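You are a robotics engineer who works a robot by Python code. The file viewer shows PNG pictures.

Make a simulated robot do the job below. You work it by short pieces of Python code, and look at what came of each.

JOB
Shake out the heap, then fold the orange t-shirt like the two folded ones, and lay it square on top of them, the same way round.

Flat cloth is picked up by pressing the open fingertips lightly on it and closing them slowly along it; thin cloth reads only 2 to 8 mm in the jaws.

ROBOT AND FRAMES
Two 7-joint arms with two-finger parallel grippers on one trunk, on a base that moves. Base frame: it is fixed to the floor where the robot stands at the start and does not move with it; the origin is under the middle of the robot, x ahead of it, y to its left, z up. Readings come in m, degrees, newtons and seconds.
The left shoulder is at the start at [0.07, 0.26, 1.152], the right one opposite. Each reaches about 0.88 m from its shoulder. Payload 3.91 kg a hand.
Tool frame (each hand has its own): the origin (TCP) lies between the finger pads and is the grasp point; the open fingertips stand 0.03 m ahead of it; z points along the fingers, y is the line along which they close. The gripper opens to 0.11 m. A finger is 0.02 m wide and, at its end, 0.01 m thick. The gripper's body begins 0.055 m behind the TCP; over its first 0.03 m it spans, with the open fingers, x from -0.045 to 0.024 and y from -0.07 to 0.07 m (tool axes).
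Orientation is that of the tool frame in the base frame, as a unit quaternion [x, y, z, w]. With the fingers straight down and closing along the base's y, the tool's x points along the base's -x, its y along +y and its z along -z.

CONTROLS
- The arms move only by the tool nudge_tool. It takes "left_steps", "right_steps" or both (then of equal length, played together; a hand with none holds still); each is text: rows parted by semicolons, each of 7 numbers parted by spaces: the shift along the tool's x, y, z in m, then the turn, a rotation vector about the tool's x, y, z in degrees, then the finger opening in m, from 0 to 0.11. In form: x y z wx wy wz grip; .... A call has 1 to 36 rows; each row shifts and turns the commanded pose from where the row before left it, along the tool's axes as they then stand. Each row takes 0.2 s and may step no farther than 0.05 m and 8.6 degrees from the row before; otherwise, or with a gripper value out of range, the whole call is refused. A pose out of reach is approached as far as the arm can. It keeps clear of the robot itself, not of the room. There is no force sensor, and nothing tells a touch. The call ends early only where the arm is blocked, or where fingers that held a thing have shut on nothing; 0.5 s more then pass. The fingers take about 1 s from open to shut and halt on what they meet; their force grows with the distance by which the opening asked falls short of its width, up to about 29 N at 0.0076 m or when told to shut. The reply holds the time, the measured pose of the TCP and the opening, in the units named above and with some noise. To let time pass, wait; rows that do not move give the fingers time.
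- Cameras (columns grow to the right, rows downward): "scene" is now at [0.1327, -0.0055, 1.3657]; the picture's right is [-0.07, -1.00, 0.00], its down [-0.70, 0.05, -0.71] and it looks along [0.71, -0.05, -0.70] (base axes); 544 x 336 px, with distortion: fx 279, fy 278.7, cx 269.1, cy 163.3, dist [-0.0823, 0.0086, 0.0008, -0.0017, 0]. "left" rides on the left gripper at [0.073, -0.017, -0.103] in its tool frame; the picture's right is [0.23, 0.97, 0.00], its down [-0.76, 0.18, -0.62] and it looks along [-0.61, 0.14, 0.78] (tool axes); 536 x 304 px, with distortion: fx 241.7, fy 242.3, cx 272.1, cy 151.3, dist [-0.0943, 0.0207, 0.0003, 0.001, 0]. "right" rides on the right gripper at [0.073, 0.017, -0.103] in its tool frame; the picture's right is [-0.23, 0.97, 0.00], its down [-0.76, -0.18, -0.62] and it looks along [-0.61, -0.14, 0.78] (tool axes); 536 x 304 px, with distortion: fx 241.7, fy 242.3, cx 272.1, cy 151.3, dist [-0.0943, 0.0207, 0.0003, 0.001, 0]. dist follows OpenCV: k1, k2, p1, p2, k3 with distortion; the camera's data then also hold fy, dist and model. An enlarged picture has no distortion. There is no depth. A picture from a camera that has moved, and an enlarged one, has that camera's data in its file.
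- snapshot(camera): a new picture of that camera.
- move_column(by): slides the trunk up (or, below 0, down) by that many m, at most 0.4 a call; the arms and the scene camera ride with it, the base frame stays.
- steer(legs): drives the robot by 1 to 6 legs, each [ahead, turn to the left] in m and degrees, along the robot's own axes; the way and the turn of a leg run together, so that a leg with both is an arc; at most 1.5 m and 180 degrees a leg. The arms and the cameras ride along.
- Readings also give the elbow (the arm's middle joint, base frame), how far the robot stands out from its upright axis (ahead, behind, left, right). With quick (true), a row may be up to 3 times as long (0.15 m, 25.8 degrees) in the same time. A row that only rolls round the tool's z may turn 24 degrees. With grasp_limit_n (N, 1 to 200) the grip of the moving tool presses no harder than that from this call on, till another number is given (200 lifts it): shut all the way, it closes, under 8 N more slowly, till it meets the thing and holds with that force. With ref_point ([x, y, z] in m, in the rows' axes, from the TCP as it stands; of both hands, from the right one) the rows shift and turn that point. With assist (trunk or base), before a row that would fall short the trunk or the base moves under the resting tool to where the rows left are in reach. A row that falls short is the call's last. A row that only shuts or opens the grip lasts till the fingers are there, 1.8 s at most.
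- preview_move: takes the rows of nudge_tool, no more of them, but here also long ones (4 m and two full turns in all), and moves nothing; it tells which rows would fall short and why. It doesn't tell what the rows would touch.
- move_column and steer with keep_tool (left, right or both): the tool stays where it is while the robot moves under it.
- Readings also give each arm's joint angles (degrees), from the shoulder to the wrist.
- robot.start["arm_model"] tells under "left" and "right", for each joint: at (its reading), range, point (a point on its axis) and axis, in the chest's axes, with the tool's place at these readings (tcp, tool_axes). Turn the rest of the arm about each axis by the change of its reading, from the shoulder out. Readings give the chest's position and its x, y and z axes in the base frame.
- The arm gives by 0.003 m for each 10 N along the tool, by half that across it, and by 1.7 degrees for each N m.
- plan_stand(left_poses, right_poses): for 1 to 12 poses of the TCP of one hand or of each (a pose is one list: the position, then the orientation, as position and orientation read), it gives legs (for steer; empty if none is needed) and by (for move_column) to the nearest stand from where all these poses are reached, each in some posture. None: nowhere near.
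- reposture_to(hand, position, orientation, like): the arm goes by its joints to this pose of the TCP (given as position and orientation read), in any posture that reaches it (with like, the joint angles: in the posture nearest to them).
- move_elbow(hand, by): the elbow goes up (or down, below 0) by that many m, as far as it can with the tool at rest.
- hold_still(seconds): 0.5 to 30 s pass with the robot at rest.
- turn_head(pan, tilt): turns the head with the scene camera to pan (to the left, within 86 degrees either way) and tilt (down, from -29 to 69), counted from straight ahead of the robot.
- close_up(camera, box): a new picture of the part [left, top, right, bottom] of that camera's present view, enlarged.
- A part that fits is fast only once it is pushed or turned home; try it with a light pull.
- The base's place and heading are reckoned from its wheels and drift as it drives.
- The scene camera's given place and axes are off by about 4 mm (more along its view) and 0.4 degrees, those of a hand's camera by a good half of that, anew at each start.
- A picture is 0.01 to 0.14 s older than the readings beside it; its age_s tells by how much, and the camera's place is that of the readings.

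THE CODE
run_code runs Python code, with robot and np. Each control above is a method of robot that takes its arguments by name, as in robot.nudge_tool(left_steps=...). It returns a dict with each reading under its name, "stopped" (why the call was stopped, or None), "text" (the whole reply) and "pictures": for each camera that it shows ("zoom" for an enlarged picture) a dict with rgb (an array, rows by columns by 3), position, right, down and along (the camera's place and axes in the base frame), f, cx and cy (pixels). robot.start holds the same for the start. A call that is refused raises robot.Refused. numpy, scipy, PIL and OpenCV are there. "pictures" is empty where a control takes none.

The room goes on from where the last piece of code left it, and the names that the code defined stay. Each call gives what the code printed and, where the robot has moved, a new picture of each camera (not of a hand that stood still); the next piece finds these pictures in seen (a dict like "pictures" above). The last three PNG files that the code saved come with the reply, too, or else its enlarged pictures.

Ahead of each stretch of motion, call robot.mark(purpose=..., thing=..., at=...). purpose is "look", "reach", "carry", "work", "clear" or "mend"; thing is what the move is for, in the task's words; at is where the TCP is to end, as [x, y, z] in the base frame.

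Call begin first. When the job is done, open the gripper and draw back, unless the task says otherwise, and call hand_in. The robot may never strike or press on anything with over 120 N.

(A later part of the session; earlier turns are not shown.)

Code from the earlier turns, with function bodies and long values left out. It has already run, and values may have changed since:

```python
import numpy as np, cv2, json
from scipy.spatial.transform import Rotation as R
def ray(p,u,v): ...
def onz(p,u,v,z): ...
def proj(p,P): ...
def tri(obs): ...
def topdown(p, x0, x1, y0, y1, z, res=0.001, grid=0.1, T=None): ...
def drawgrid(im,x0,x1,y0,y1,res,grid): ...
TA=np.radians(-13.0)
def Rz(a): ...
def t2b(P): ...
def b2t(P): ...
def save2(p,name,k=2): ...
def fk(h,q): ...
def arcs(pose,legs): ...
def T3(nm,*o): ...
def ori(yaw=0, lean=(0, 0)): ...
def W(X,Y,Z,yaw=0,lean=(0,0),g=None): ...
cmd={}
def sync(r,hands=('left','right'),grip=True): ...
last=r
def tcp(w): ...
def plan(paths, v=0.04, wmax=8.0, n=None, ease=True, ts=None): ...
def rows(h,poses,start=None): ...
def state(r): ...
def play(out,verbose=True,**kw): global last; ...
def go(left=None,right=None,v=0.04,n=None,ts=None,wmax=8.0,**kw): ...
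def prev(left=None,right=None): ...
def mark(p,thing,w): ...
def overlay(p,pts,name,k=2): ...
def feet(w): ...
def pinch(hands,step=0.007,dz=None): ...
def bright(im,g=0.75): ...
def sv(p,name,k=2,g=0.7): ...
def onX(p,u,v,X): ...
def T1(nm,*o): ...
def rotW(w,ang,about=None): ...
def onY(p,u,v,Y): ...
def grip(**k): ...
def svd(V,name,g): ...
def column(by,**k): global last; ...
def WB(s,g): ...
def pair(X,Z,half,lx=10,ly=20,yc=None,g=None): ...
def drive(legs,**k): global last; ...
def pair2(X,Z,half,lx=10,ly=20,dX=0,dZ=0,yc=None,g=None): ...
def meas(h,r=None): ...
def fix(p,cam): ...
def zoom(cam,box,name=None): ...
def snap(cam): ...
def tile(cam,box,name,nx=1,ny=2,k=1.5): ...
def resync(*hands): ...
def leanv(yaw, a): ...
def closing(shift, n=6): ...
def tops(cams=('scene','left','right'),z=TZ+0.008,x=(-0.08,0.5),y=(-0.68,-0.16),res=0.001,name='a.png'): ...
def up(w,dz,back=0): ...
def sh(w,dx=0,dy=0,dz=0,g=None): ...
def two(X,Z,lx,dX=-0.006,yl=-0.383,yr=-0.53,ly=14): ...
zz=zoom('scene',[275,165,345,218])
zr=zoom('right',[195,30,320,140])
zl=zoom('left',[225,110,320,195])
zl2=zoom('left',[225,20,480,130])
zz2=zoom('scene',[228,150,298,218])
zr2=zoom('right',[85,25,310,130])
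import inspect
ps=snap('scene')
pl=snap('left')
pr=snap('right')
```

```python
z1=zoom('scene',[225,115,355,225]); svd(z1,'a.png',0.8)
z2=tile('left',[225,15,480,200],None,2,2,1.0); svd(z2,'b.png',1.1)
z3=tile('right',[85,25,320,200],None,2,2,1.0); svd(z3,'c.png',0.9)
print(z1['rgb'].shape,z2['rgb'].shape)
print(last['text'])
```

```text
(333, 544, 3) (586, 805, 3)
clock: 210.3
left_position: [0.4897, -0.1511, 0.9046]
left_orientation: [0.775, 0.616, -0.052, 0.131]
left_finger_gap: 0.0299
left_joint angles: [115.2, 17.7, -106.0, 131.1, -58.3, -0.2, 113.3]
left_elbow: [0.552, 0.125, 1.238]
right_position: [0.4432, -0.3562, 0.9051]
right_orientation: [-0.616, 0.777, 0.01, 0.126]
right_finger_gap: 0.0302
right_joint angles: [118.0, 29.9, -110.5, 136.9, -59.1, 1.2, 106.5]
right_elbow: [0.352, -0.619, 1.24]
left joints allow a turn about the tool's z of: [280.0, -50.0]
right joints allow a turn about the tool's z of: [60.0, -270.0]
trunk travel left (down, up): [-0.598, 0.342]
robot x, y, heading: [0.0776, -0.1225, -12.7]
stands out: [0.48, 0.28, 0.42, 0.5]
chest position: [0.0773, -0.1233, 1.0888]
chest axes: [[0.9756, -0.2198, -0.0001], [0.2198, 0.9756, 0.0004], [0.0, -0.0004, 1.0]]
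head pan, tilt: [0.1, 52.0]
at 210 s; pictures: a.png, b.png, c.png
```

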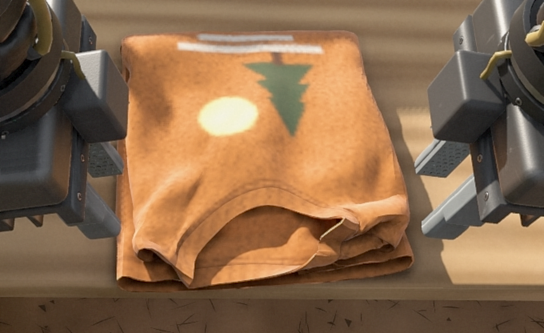

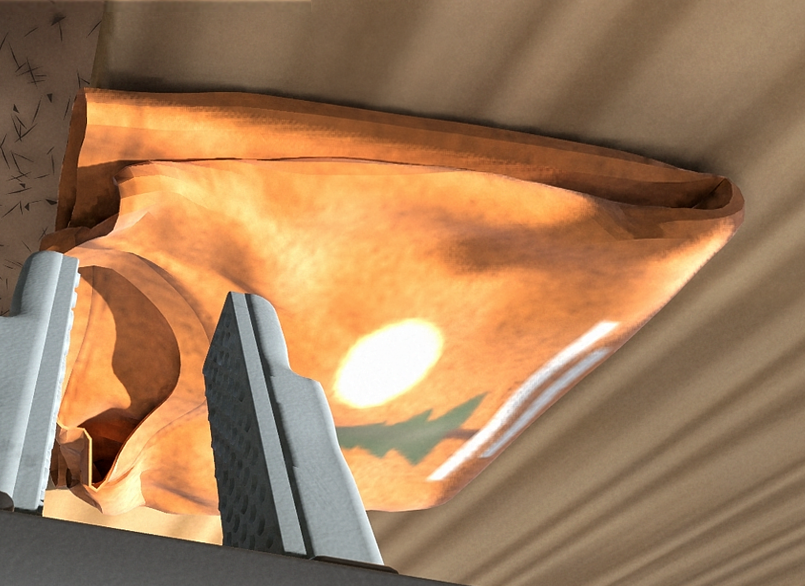

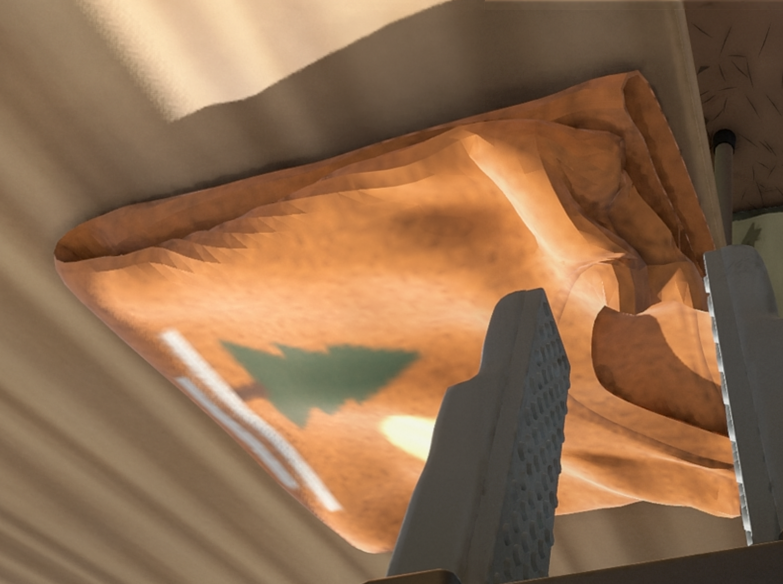

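```python
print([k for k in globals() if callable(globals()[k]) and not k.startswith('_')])
am=robot.start['arm_model']
import json
print(json.dumps(am,default=lambda o:np.round(np.array(o),4).tolist())[:3000])
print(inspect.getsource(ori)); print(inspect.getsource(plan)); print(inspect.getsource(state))
```

```text
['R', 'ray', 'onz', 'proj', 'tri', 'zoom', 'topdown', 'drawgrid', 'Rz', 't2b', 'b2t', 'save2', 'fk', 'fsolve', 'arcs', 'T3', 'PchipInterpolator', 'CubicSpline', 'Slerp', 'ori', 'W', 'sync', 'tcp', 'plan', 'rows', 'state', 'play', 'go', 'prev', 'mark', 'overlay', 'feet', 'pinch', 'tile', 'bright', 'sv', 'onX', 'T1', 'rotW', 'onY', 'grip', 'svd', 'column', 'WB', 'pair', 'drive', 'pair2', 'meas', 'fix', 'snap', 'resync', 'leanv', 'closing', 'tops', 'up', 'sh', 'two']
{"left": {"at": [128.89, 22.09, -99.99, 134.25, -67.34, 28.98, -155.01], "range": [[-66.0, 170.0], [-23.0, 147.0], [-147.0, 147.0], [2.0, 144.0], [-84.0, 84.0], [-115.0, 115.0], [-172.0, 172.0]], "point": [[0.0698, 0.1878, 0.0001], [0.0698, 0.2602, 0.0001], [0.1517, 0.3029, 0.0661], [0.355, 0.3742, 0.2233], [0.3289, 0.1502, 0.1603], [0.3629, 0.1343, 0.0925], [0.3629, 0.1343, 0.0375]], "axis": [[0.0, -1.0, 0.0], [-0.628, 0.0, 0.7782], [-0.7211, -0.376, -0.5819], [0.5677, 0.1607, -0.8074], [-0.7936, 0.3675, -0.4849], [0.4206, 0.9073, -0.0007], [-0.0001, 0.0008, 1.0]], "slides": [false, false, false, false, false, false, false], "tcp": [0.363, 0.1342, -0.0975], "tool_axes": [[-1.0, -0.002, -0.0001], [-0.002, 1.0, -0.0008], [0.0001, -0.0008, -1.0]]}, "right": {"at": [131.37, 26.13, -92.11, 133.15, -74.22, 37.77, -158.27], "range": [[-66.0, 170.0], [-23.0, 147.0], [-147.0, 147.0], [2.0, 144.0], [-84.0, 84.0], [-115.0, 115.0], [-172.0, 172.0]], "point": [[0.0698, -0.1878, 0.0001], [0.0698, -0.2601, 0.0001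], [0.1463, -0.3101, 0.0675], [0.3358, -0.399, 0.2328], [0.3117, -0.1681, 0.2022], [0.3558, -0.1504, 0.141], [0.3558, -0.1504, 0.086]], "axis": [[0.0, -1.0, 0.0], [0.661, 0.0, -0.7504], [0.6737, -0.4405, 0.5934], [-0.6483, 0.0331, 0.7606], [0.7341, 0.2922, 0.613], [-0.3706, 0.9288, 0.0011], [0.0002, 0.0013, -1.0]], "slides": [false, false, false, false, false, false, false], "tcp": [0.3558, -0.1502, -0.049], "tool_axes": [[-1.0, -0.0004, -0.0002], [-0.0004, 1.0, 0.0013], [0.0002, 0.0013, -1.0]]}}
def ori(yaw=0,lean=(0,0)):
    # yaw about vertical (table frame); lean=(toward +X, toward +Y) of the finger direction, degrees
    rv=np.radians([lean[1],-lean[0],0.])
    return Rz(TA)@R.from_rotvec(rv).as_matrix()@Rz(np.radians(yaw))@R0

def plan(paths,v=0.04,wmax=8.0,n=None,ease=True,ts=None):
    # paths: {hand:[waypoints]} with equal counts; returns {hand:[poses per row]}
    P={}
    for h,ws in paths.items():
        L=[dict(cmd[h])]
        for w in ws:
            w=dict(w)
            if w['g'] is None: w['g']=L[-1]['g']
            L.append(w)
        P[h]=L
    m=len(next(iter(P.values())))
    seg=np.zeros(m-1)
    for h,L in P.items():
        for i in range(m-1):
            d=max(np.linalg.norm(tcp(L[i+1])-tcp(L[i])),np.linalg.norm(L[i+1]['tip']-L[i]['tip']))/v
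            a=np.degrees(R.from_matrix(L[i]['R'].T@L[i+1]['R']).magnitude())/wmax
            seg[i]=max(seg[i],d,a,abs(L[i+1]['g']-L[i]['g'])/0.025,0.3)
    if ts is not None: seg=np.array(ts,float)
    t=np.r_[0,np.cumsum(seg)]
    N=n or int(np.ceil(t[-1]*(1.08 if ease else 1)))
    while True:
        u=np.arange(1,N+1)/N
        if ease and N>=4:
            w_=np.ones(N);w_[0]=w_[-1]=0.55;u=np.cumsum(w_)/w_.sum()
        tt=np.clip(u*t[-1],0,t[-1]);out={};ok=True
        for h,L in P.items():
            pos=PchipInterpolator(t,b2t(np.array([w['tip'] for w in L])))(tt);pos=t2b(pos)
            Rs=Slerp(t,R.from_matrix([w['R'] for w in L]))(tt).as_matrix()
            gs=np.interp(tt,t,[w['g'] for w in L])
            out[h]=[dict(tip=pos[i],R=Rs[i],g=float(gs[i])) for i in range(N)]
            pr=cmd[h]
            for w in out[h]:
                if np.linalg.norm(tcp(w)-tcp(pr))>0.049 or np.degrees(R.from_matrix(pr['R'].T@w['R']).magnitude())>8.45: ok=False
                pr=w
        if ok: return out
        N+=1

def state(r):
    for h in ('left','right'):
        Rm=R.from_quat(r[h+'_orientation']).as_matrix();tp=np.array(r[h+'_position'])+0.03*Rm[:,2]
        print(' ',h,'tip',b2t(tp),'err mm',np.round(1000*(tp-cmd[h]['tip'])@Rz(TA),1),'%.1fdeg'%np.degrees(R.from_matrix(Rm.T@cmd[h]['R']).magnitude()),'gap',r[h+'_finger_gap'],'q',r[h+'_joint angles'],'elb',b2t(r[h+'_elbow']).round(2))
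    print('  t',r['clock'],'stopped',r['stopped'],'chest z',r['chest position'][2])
at 210 s; pictures: none, as the robot has not moved
```

```python
from scipy.optimize import least_squares
def FK(h,q):
    m=am[h];Rm=np.eye(3);t=np.zeros(3);pts=[]
    for i in range(7):
        a=np.array(m['axis'][i]);a=a/np.linalg.norm(a);p=np.array(m['point'][i])
        pts.append(Rm@p+t)
        Q=R.from_rotvec(a*np.radians(q[i]-m['at'][i])).as_matrix()
        t=Rm@(p-Q@p)+t;Rm=Rm@Q
    return Rm@np.array(m['tcp'])+t,Rm@np.array(m['tool_axes']).T,np.array(pts)
def chest(bx,by,hd,z): return t2b([bx,by,z]),Rz(TA+np.radians(hd))
def IK(h,w,ch,q0):
    c,Cr=ch;p=Cr.T@(tcp(w)-c);Rt=Cr.T@w['R'];rg=np.array(am[h]['range'])
    q0=np.clip(q0,rg[:,0]+3.01,rg[:,1]-3.01)
    def f(q):
        a,b,_=FK(h,q)
        return np.r_[(a-p)*1000,R.from_matrix(b.T@Rt).as_rotvec()*200,(q-q0)*0.01]
    s=least_squares(f,q0,bounds=(rg[:,0]+3,rg[:,1]-3))
    return s.x,np.linalg.norm(s.fun[:6]),b2t(FK(h,s.x)[2]@Cr.T+c)
for h in ('left','right'):
    a,b,_=FK(h,last[h+'_joint angles']);Cr=np.array(last['chest axes']).T
    print(Cr@a+last['chest position'],last[h+'_position'],np.degrees(R.from_matrix((Cr@b).T@meas(h)['R']).magnitude()))
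def lay(Y,Z,ly,th=25): return W(0.327,Y,Z,90,(-th,ly)),W(0.172,Y,Z,-270,(th,ly))
seq=[lay(-1.0,1.05,-15),lay(-0.95,0.96,-12),lay(-0.87,0.87,-8),lay(-0.80,0.82,-5),lay(-0.78,0.9,-5)]
for st in [(-0.22,-0.55,-45,1.2),(-0.22,-0.55,-45,1.1),(-0.25,-0.55,-50,1.15),(-0.25,-0.68,-30,1.15),(-0.25,-0.6,-40,1.15),(-0.25,-0.5,-55,1.15)]:
    ch=chest(*st);print(st)
    for k,h in enumerate(('left','right')):
        q=np.array(last[h+'_joint angles']);q[6]=0
        for s_ in seq:
            q,e,pts=IK(h,s_[k],ch,q);print('   ',h,np.round(q),round(e,1),'elb',pts[3].round(2))
```

```text
[ 0.4895 -0.1514  0.9051] [0.4897, -0.1511, 0.9046] 0.21412782467044958
[ 0.4426 -0.3563  0.9046] [0.4432, -0.3562, 0.9051] 0.08464795433400152
(-0.22, -0.55, -45, 1.2)
    left [ 109.    0. -144.   37.  -19.   75.  -51.] 0.0 elb [ 0.26 -0.69  1.3 ]
    left [ 107.    7. -144.   54.  -20.   62.  -55.] 0.0 elb [ 0.29 -0.66  1.28]
    left [ 103.   15. -144.   68.  -24.   50.  -62.] 0.0 elb [ 0.33 -0.62  1.26]
    left [ 100.   21. -144.   76.  -28.   43.  -68.] 0.0 elb [ 0.35 -0.58  1.24]
    left [ 111.   25. -144.   85.  -32.   44.  -67.] 0.0 elb [ 0.35 -0.55  1.3 ]
    right [ 117.   10. -107.  102.  -66.   -5.   47.] 0.0 elb [-0.14 -1.05  1.36]
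    right [ 108.    6. -110.  106.  -63.  -15.   54.] 0.0 elb [-0.1  -1.05  1.31]
    right [  98.   -3. -113.  105.  -61.  -24.   61.] 0.0 elb [-0.06 -1.02  1.24]
    right [  91.  -10. -115.  102.  -59.  -29.   64.] 0.0 elb [-0.03 -0.97  1.19]
    right [ 101.  -12. -107.  107.  -66.  -21.   73.] 0.0 elb [-0.02 -0.96  1.26]
(-0.22, -0.55, -45, 1.1)
    left [ 114.   -2. -144.   30.  -25.   86.  -52.] 5.9 elb [ 0.24 -0.69  1.23]
    left [ 115.    6. -142.   52.  -27.   70.  -56.] 0.0 elb [ 0.28 -0.65  1.24]
    left [ 114.   16. -144.   72.  -26.   56.  -59.] 0.0 elb [ 0.32 -0.6   1.23]
    left [ 113.   23. -144.   83.  -31.   48.  -65.] 0.0 elb [ 0.34 -0.56  1.21]
    left [ 123.   26. -144.   88.  -35.   53.  -65.] 0.0 elb [ 0.33 -0.53  1.27]
    right [ 127.   10. -104.   96.  -70.    7.   43.] 0.0 elb [-0.16 -1.03  1.32]
    right [ 119.    7. -105.  105.  -67.   -2.   54.] 0.0 elb [-0.13 -1.03  1.28]
    right [ 110.   -1. -106.  109.  -64.  -13.   65.] 0.0 elb [-0.08 -1.01  1.22]
    right [ 105.  -10. -108.  109.  -64.  -18.   72.] 0.0 elb [-0.04 -0.97  1.18]
    right [ 114.  -10. -100.  110.  -68.   -8.   76.] 0.0 elb [-0.05 -0.95  1.24]
(-0.25, -0.55, -50, 1.15)
    left [ 112.    5. -144.   33.  -37.   81.  -66.] 3.4 elb [ 0.24 -0.7   1.27]
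    left [ 110.   14. -139.   52.  -38.   65.  -69.] 0.0 elb [ 0.28 -0.66  1.26]
    left [ 108.   24. -140.   69.  -37.   52.  -71.] 0.0 elb [ 0.32 -0.61  1.23]
    left [ 106.   31. -142.   79.  -36.   45.  -73.] 0.0 elb [ 0.34 -0.57  1.22]
    left [ 117.   34. -143.   86.  -41.   48.  -73.] 0.0 elb [ 0.34 -0.54  1.28]
    right [ 120.    1. -105.   86.  -66.    4.   38.] 0.0 elb [-0.17 -1.01  1.33]
    right [ 112.   -2. -106.   92.  -63.   -5.   46.] 0.0 elb [-0.14 -1.01  1.28]
    right [ 103.   -9. -109.   95.  -60.  -14.   54.] 0.0 elb [-0.1  -0.99  1.22]
    right [  97.  -17. -110.   94.  -59.  -19.   59.] 0.0 elb [-0.07 -0.95  1.18]
    right [ 106.  -17. -102.   97.  -65.  -12.   65.] 0.0 elb [-0.08 -0.94  1.24]
(-0.25, -0.68, -30, 1.15)
    left [ 114.   -5. -144.   40.  -14.   82.  -53.] 0.0 elb [ 0.22 -0.71  1.28]
    left [ 112.    1. -144.   56.  -20.   69.  -62.] 0.0 elb [ 0.25 -0.68  1.27]
    left [ 108.    9. -144.   68.  -28.   57.  -72.] 0.0 elb [ 0.28 -0.64  1.24]
    left [ 105.   15. -144.   75.  -34.   50.  -80.] 0.0 elb [ 0.3  -0.6   1.22]
    left [ 116.   19. -144.   82.  -37.   54.  -80.] 0.0 elb [ 0.29 -0.57  1.28]
    right [ 128.    9. -105.  116.  -74.    2.   76.] 0.0 elb [-0.07 -1.11  1.38]
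    right [ 119.    1. -108.  118.  -71.   -8.   86.] 0.0 elb [-0.02 -1.09  1.33]
    right [ 109.  -11. -112.  114.  -69.  -18.   94.] 0.0 elb [ 0.03 -1.03  1.26]
    right [ 102.  -20. -114.  106.  -68.  -21.   96.] 0.0 elb [ 0.05 -0.98  1.21]
    right [ 111.  -20. -104.  108.  -72.  -12.   99.] 0.0 elb [ 0.04 -0.97  1.27]
(-0.25, -0.6, -40, 1.15)
    left [ 111.   -3. -144.   30.  -28.   84.  -61.] 3.9 elb [ 0.22 -0.71  1.26]
    left [ 110.    5. -142.   50.  -30.   69.  -65.] 0.0 elb [ 0.26 -0.67  1.26]
    left [ 108.   14. -144.   67.  -29.   56.  -68.] 0.0 elb [ 0.29 -0.62  1.24]
    left [ 105.   21. -144.   75.  -33.   49.  -74.] 0.0 elb [ 0.32 -0.58  1.22]
    left [ 116.   24. -144.   82.  -37.   52.  -74.] 0.0 elb [ 0.31 -0.55  1.28]
    right [ 123.    8. -105.  102.  -71.    1.   55.] 0.0 elb [-0.13 -1.07  1.35]
    right [ 115.    3. -107.  107.  -67.   -9.   64.] 0.0 elb [-0.09 -1.06  1.3 ]
    right [ 105.   -6. -110.  106.  -65.  -18.   72.] 0.0 elb [-0.04 -1.02  1.24]
    right [  99.  -15. -112.  102.  -64.  -22.   76.] 0.0 elb [-0.01 -0.98  1.19]
    right [ 108.  -16. -103.  105.  -69.  -13.   81.] 0.0 elb [-0.02 -0.96  1.25]
(-0.25, -0.5, -55, 1.15)
    left [ 110.    7. -144.   29.  -35.   80.  -63.] 12.4 elb [ 0.24 -0.69  1.26]
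    left [ 108.   14. -142.   44.  -37.   69.  -68.] 0.0 elb [ 0.27 -0.66  1.24]
    left [ 107.   25. -141.   64.  -36.   54.  -69.] 0.0 elb [ 0.32 -0.61  1.23]
    left [ 106.   32. -143.   75.  -36.   46.  -71.] 0.0 elb [ 0.34 -0.57  1.22]
    left [ 117.   35. -144.   83.  -41.   49.  -71.] 0.0 elb [ 0.34 -0.53  1.27]
    right [ 118.   -4. -107.   73.  -63.    8.   26.] 0.0 elb [-0.19 -0.95  1.32]
    right [ 110.   -5. -107.   82.  -59.   -1.   34.] 0.0 elb [-0.17 -0.96  1.27]
    right [ 101.  -10. -109.   87.  -57.  -10.   42.] 0.0 elb [-0.14 -0.95  1.21]
    right [  96.  -16. -110.   87.  -55.  -16.   47.] 0.0 elb [-0.11 -0.92  1.17]
    right [ 104.  -16. -103.   91.  -62.  -10.   53.] 0.0 elb [-0.11 -0.91  1.23]
at 210 s; pictures: none, as the robot has not moved
```

```python
def SP(h,X,Yin,zin,g,th,lx=2):
    # side pinch: (X,Yin,zin) = tip edge of the inner pad
    s=-1 if h=='left' else 1
    c=np.array([s*np.cos(np.radians(th)),np.sin(np.radians(th))])
    return W(X,Yin-c[0]*g/2,zin-c[1]*g/2,180 if h=='left' else -180,(lx,s*th),g)
wl=SP('left',0.02,-0.392,0.838,0.048,12); wr=SP('right',0.022,-0.536,0.838,0.046,12)
print(b2t(wl['tip']),b2t(wr['tip']))
p=prev([sh(wl,dz=0.01),sh(wl,dz=-0.045)],[sh(wr,dz=0.01),sh(wr,dz=-0.045)])
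if 'every row' in p['text']:
    mark('reach','orange t-shirt',sh(wr,dz=-0.047))
    go(left=wl,right=wr)
    a=tile('left',[150,20,400,200],None,2,2,1.0); b=tile('right',[140,20,390,200],None,2,2,1.0)
    overlay(a,feet(sh(wl,dz=-0.047)),'a.png',1); overlay(b,feet(sh(wr,dz=-0.047)),'b.png',1)
    s_=zoom('scene',[215,115,365,225]); overlay(s_,feet(sh(wl,dz=-0.047))+feet(sh(wr,dz=-0.047)),'c.png',2)
```

```text
[ 0.02   -0.3685  0.833 ] [ 0.022  -0.5585  0.8332]
every row is in reach
  left tip [ 0.0189 -0.3687  0.8339] err mm [-1.1 -0.2  0.9] 0.2deg gap 0.0469 q [111.1, 15.5, -112.2, 119.7, -54.6, 5.4, 13.6] elb [ 0.   -0.09  1.21]
  right tip [ 0.0212 -0.5582  0.8346] err mm [-0.8  0.3  1.4] 0.2deg gap 0.0469 q [111.6, 29.0, -113.7, 125.4, -56.8, 5.0, 5.8] elb [-0.02 -0.84  1.2 ]
  t 214.4 stopped None chest z 1.0882
at 214 s; pictures: scene, right, left, a.png, b.png, c.png
```

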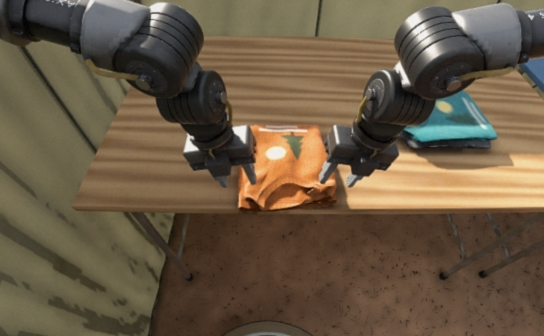

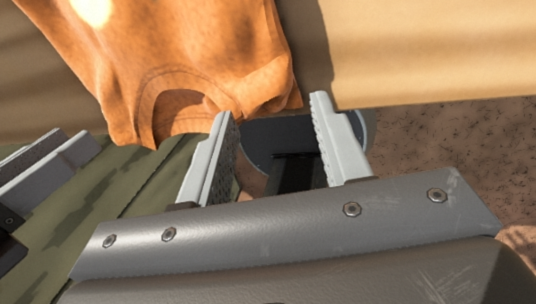

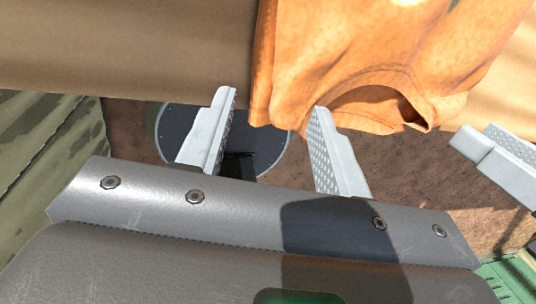

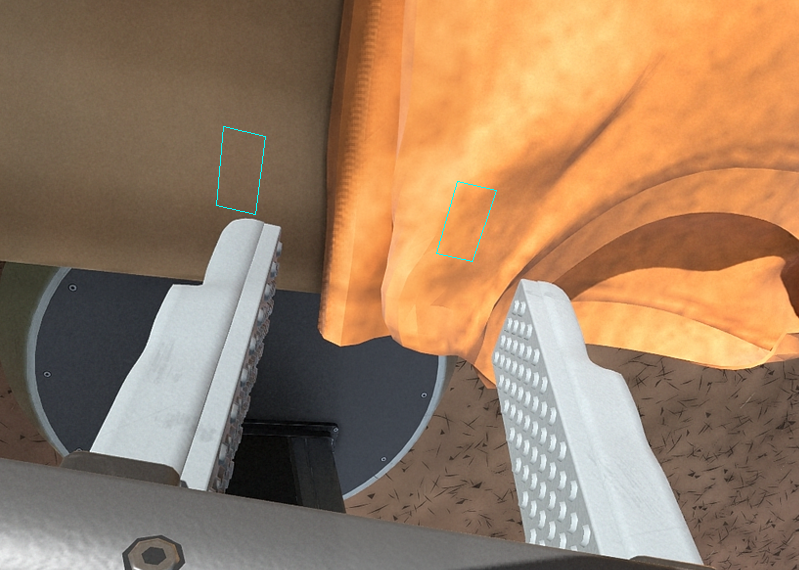

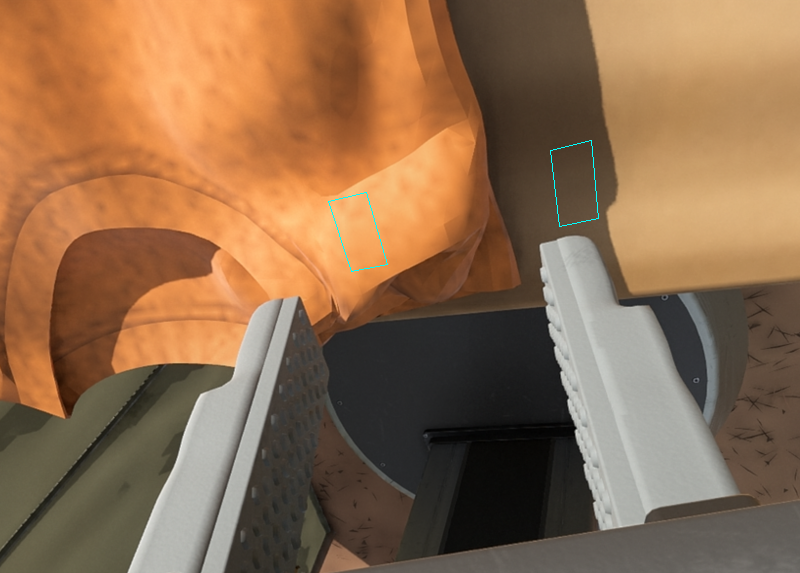

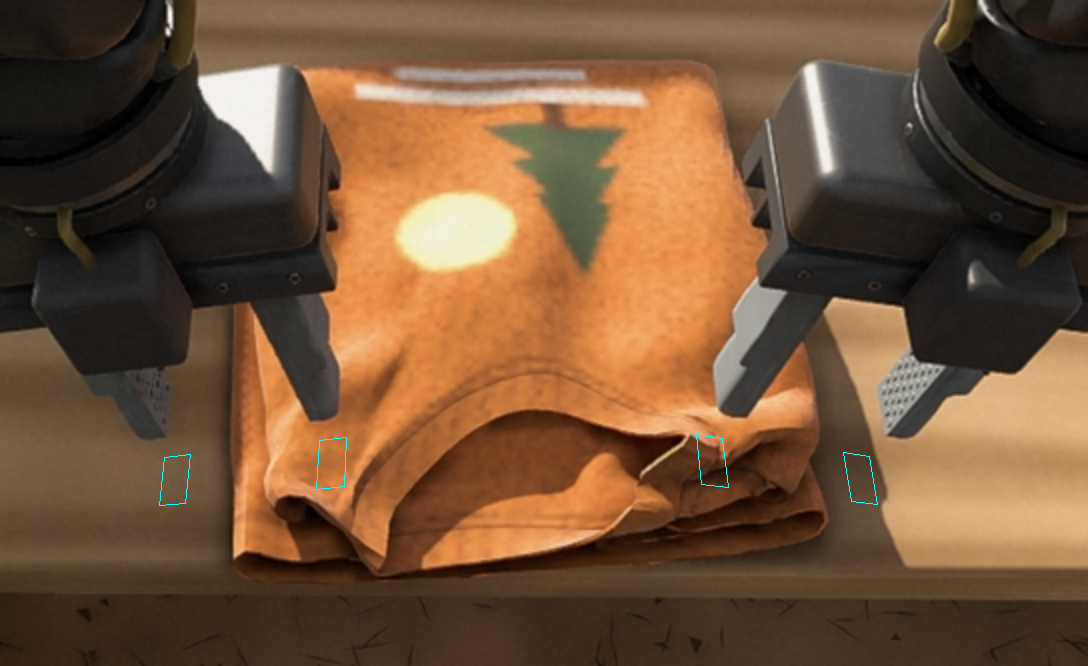

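```python
T1('hem L',(z2,85,90),(a,322,333),(s_,237/2,557/2))
T1('sh L',(z2,122,170),(a,387,322),(s_,268/2,495/2))
T1('neck L',(a,492,388),(s_,382/2,572/2))
T1('hem R',(z3,632,72),(b,518,288),(s_,826/2,515/2))
T1('ridge R',(z3,468,135),(b,468,122),(s_,812/2,400/2))
T1('neck R',(b,345,320),(s_,688/2,436/2))
for nm,p,u,v,z in [('L bottom edge',a,328,200,0.785),('L top edge',a,392,215,0.795),('R bottom',b,497,205,0.785),('R top',b,487,200,0.797)]:
    print(nm,b2t(onz(p,u,v,z)))
```

```text
hem L [-0.0175 -0.3655  0.7898] [0.0013, 0.0006, 0.001]
sh L [-0.0038 -0.3772  0.8062] [0.0022, 0.001, 0.0016]
neck L [-0.0265 -0.4166  0.7991] [0.0009, 0.0009]
hem R [ 0.0002 -0.5693  0.7895] [0.0012, 0.0, 0.0011]
ridge R [ 0.0455 -0.567   0.7983] [0.0013, 0.0011, 0.0022]
neck R [ 0.0128 -0.5248  0.8155] [0.0067, 0.0067]
L bottom edge [ 0.0182 -0.3619  0.785 ]
L top edge [ 0.0205 -0.3761  0.795 ]
R bottom [ 0.0217 -0.5667  0.785 ]
R top [ 0.0279 -0.5671  0.797 ]
at 214 s; pictures: none, as the robot has not moved
```

```python
def corner(h):
    m=meas(h);f=[m['tip']+m['R']@np.array([a_,s*(m['g']/2+b_),0]) for s in (1,-1) for a_ in (-.008,.008) for b_ in (0,.007)]
    f=b2t(np.array(f));print(h,'finger A',f[:4].mean(0).round(4),'low',f[:4,2].min().round(4),'| finger B',f[4:].mean(0).round(4),'low',f[4:,2].min().round(4))
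wl=SP('left',0.020,-0.398,0.7905,0.046,13); wr=SP('right',0.024,-0.540,0.7905,0.040,14.5)
mark('reach','orange t-shirt',wr)
go(left=[sh(wl,dz=0.022),wl],right=[sh(wr,dz=0.022),wr],ts=[3,4],n=8)
corner('left');corner('right')
a2=tile('left',[190,50,350,170],None,1,2,1.0); b2=tile('right',[190,50,350,170],None,1,2,1.0)
svd(a2,'a.png',0.9);svd(b2,'b.png',0.8)
s2=zoom('scene',[215,150,365,230]); sv(s2,'c.png',2)
```

```text
left tip [ 0.0191 -0.3763  0.7879] err mm [-0.9 -0.7  2.5] 0.2deg gap 0.0468 q [104.9, 14.2, -114.2, 117.7, -53.1, -0.7, 11.4] elb [ 0.01 -0.1   1.17]
  right tip [ 0.0229 -0.5591  0.7879] err mm [-1.1  0.2  2.4] 0.1deg gap 0.0398 q [104.5, 30.5, -115.3, 123.7, -53.9, -1.3, 0.8] elb [-0.01 -0.85  1.16]
  t 216.3 stopped None chest z 1.0884
left finger A [ 0.0191 -0.4025  0.7938] low 0.7928 | finger B [ 0.0191 -0.35    0.7819] low 0.7808
right finger A [ 0.023  -0.5818  0.782 ] low 0.7809 | finger B [ 0.0229 -0.5365  0.7938] low 0.7926
at 216 s; pictures: scene, right, left, a.png, b.png, c.png
```

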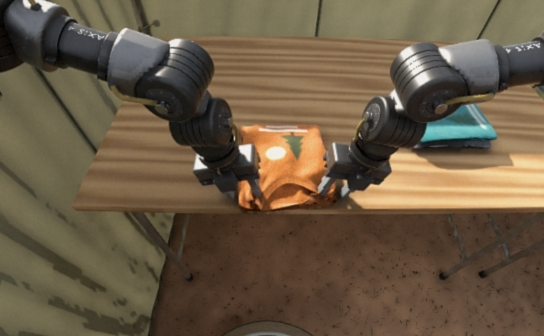

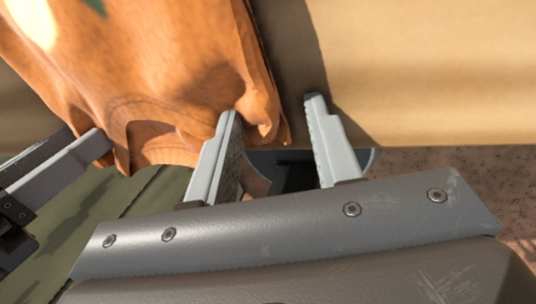

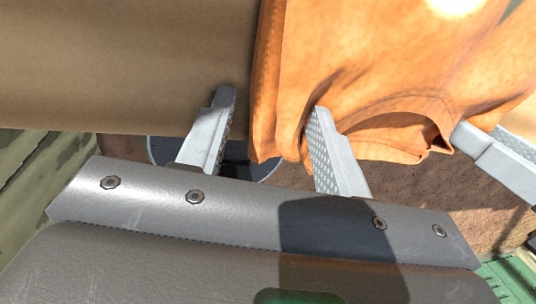

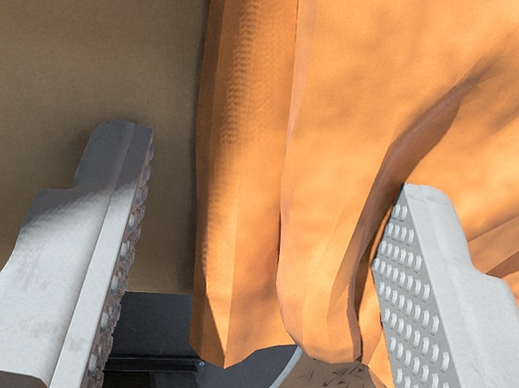

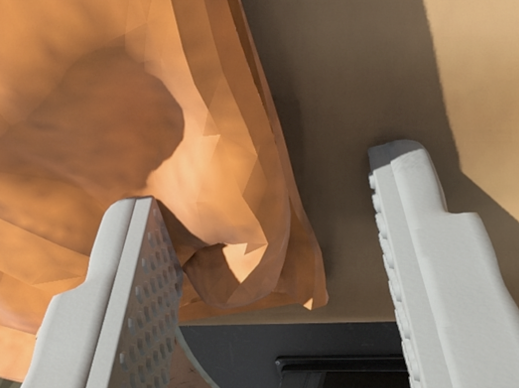

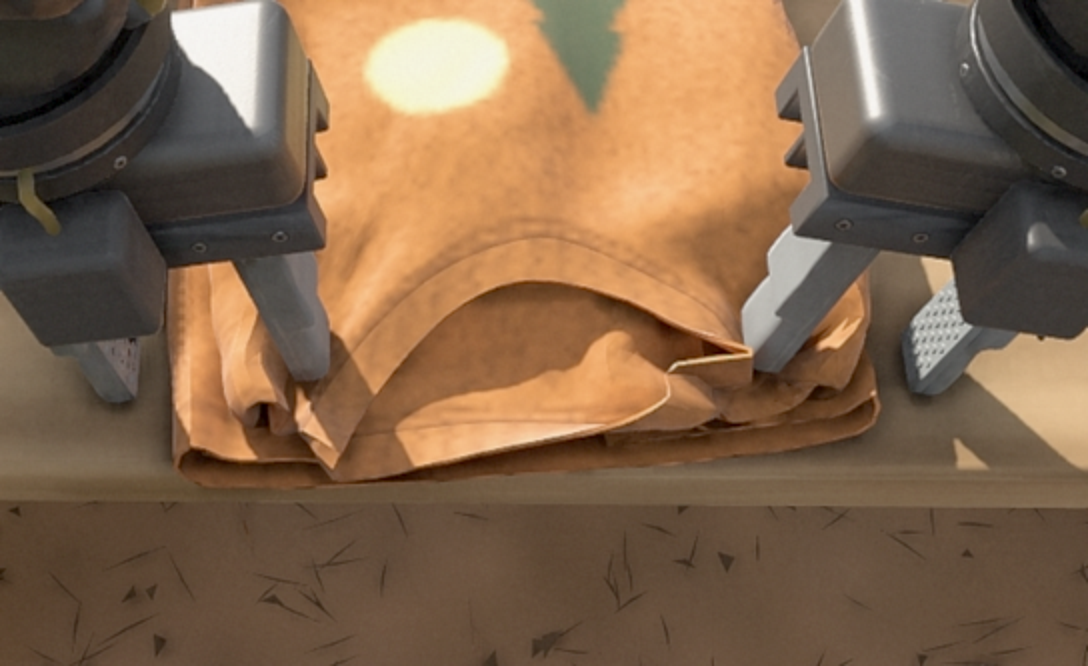

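```python
def sweep(h,X,Yin,g0,g1,n,zin=0.7903,zout=0.7786,thmax=24):
    o=[]
    for i in range(1,n+1):
        g=g0+(g1-g0)*i/n
        th=min(thmax,np.degrees(np.arcsin((zin-zout)/(g+0.007))))
        o.append(SP(h,X,Yin,zin,g,th))
    return o
L_=sweep('left',0.020,-0.398,0.046,0.018,7); R_=sweep('right',0.024,-0.540,0.040,0.018,7)
p=prev(L_,R_)
q,e,pts=IK('left',L_[-1],chest(-0.419,-0.424,0.3,1.088),np.array(last['left_joint angles']));print(q.round(),pts[3])
if 'every row' in p['text']:
    play({'left':L_,'right':R_})
    corner('left');corner('right')
    a3=tile('left',[190,50,350,170],None,1,2,1.0); b3=tile('right',[190,50,350,170],None,1,2,1.0)
    svd(a3,'a.png',0.9);svd(b3,'b.png',0.8)
    s3=zoom('scene',[215,150,365,230]); sv(s3,'c.png',2)
```

```text
every row is in reach
[ 100.   21. -113.  119.  -45.   -5.    5.] [ 0.008  -0.0508  1.1422]
  left tip [ 0.0185 -0.3893  0.7881] err mm [-1.5  0.5  1.4] 0.3deg gap 0.0175 q [100.5, 21.2, -112.2, 119.6, -45.9, -4.6, 5.1] elb [ 0.01 -0.05  1.14]
  right tip [ 0.0226 -0.5476  0.7886] err mm [-1.4  0.6  2. ] 0.1deg gap 0.018 q [100.6, 36.8, -113.2, 124.0, -47.3, -1.8, -5.4] elb [-0.03 -0.89  1.14]
  t 218.2 stopped None chest z 1.0882
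left finger A [ 0.0184 -0.4005  0.793 ] low 0.7913 | finger B [ 0.0186 -0.3781  0.7831] low 0.7815
right finger A [ 0.0226 -0.559   0.7835] low 0.7818 | finger B [ 0.0225 -0.5362  0.7937] low 0.792
at 218 s; pictures: scene, right, left, a.png, b.png, c.png
```

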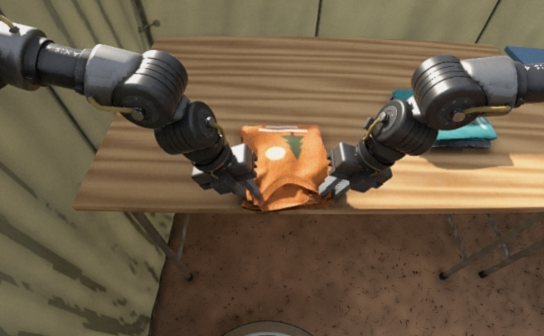

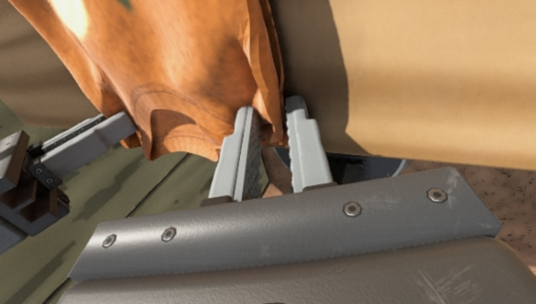

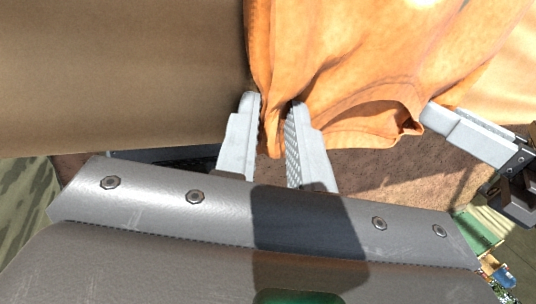

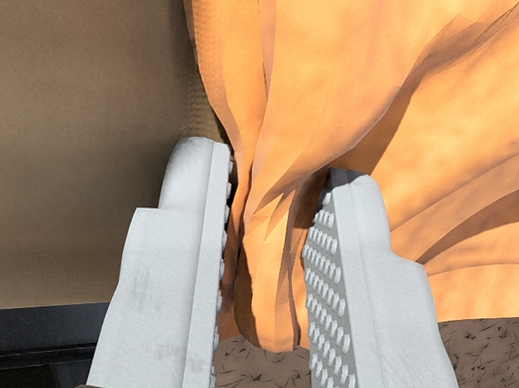

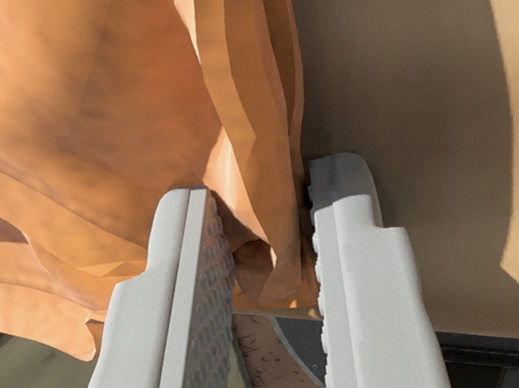

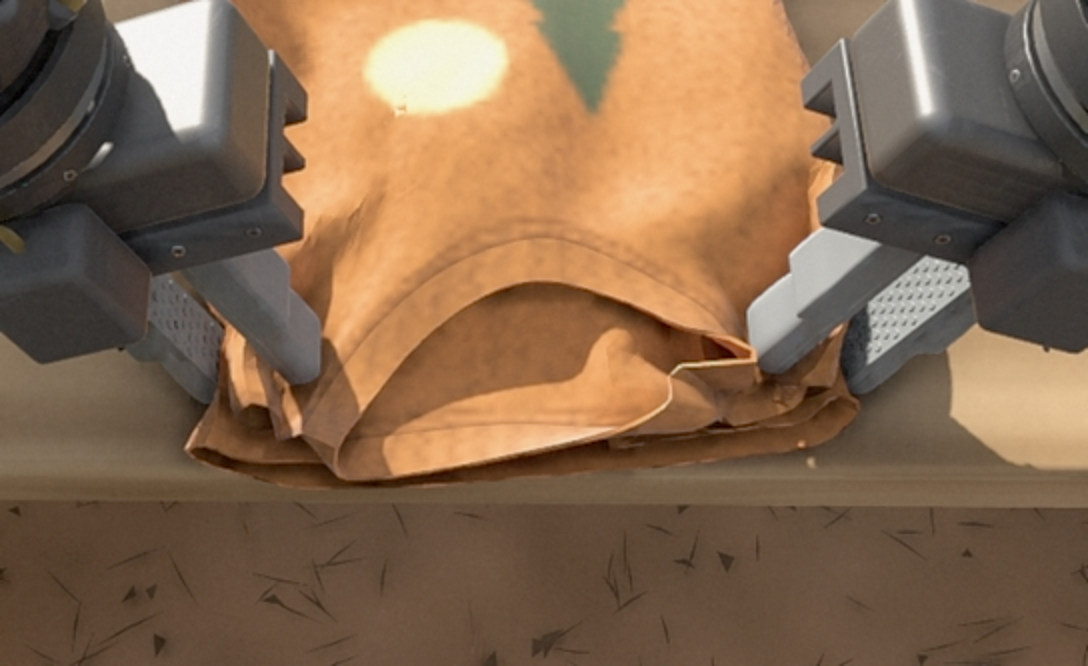

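```python
wl=sh(cmd['left'],dy=-0.002,dz=-0.0012,g=0.0); wr=sh(cmd['right'],dy=0.003,dz=-0.002,g=0.0)
play({'left':[sh(cmd['left'],dy=-0.001,dz=-0.001,g=0.013),wl,wl,wl],'right':[sh(cmd['right'],dy=0.002,dz=-0.0015,g=0.013),wr,wr,wr]},grasp_limit_n=18)
corner('left');corner('right')
a3=tile('left',[190,50,350,170],None,1,2,1.0); b3=tile('right',[190,50,350,170],None,1,2,1.0)
svd(a3,'a.png',0.9);svd(b3,'b.png',0.8)
s3=zoom('scene',[215,150,365,230]); sv(s3,'c.png',2)
```

```text
left tip [ 0.019  -0.3934  0.7883] err mm [-1.  -1.6  2.9] 0.3deg gap 0.0071 q [100.7, 20.8, -112.7, 119.6, -44.9, -5.1, 5.0] elb [ 0.01 -0.05  1.14]
  right tip [ 0.0229 -0.5448  0.7888] err mm [-1.1  0.4  4.2] 0.5deg gap 0.007 q [101.3, 36.4, -114.4, 124.0, -45.7, -2.2, -5.2] elb [-0.03 -0.88  1.14]
  t 219.7 stopped None chest z 1.0882
left finger A [ 0.0189 -0.3999  0.7912] low 0.7895 | finger B [ 0.0191 -0.387   0.7855] low 0.7837
right finger A [ 0.0229 -0.5512  0.7859] low 0.7842 | finger B [ 0.0228 -0.5385  0.7917] low 0.79
at 220 s; pictures: scene, right, left, a.png, b.png, c.png
```

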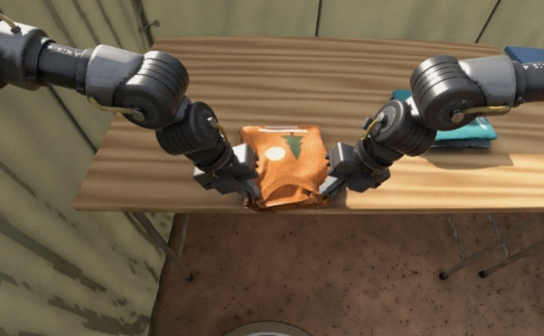

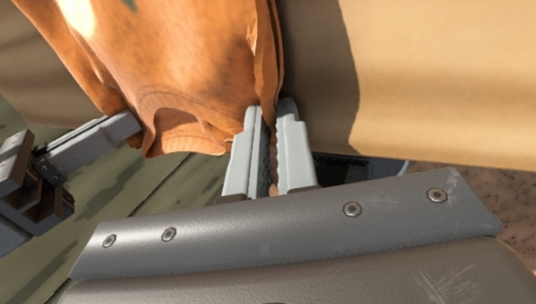

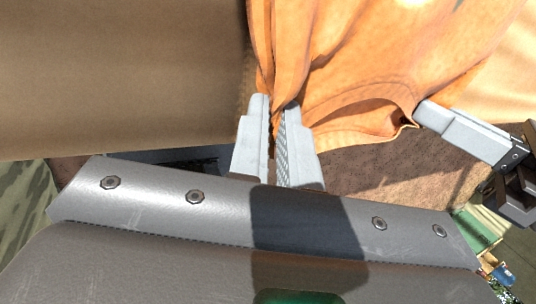

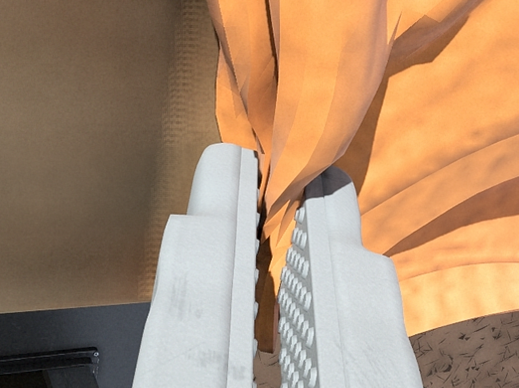

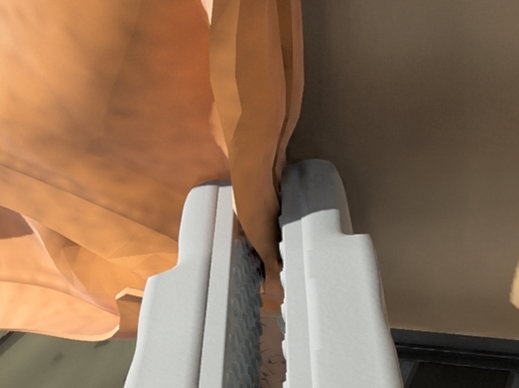

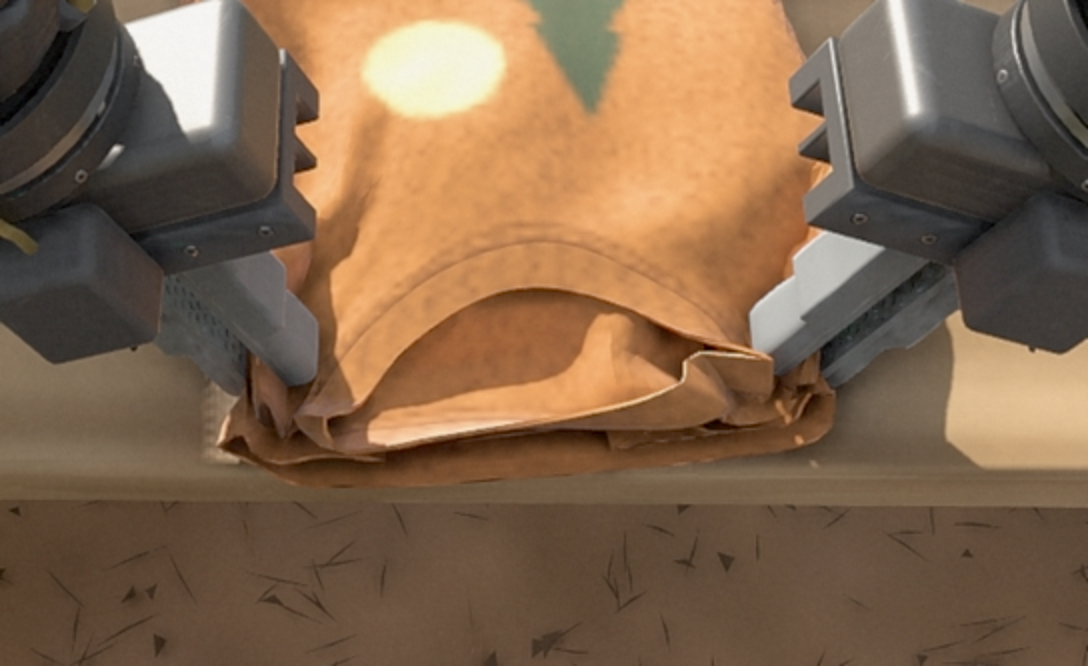

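```python
def hold(X,Z,lx=2,sep=0.156,th=23,Yc=-0.469): return W(X,Yc+sep/2,Z,180,(lx,-th),0.0),W(X+0.003,Yc-sep/2,Z,-180,(lx,th),0.0)
robot.mark(purpose='carry',thing='orange t-shirt',at=[round(float(x),4) for x in t2b([0.172,-0.795,0.845])])
l1,r1=hold(0.028,0.84)
go(left=l1,right=r1,v=0.012)
a3=tile('left',[150,20,400,200],None,2,2,1.0); b3=tile('right',[140,20,390,200],None,2,2,1.0)
svd(a3,'a.png',0.9);svd(b3,'b.png',0.8)
s3=zoom('scene',[215,130,365,230]); sv(s3,'c.png',2)
```

```text
left tip [ 0.0272 -0.3913  0.8408] err mm [-0.8 -0.3  0.8] 0.3deg gap 0.0067 q [107.1, 21.1, -109.2, 119.7, -48.6, 2.4, 8.7] elb [-0.   -0.05  1.18]
  right tip [ 0.03   -0.5469  0.8409] err mm [-1.   0.1  0.9] 0.2deg gap 0.0066 q [108.0, 36.4, -111.2, 124.7, -50.1, 4.9, -0.8] elb [-0.04 -0.88  1.18]
  t 221.3 stopped None chest z 1.0881
at 221 s; pictures: scene, right, left, a.png, b.png, c.png
```

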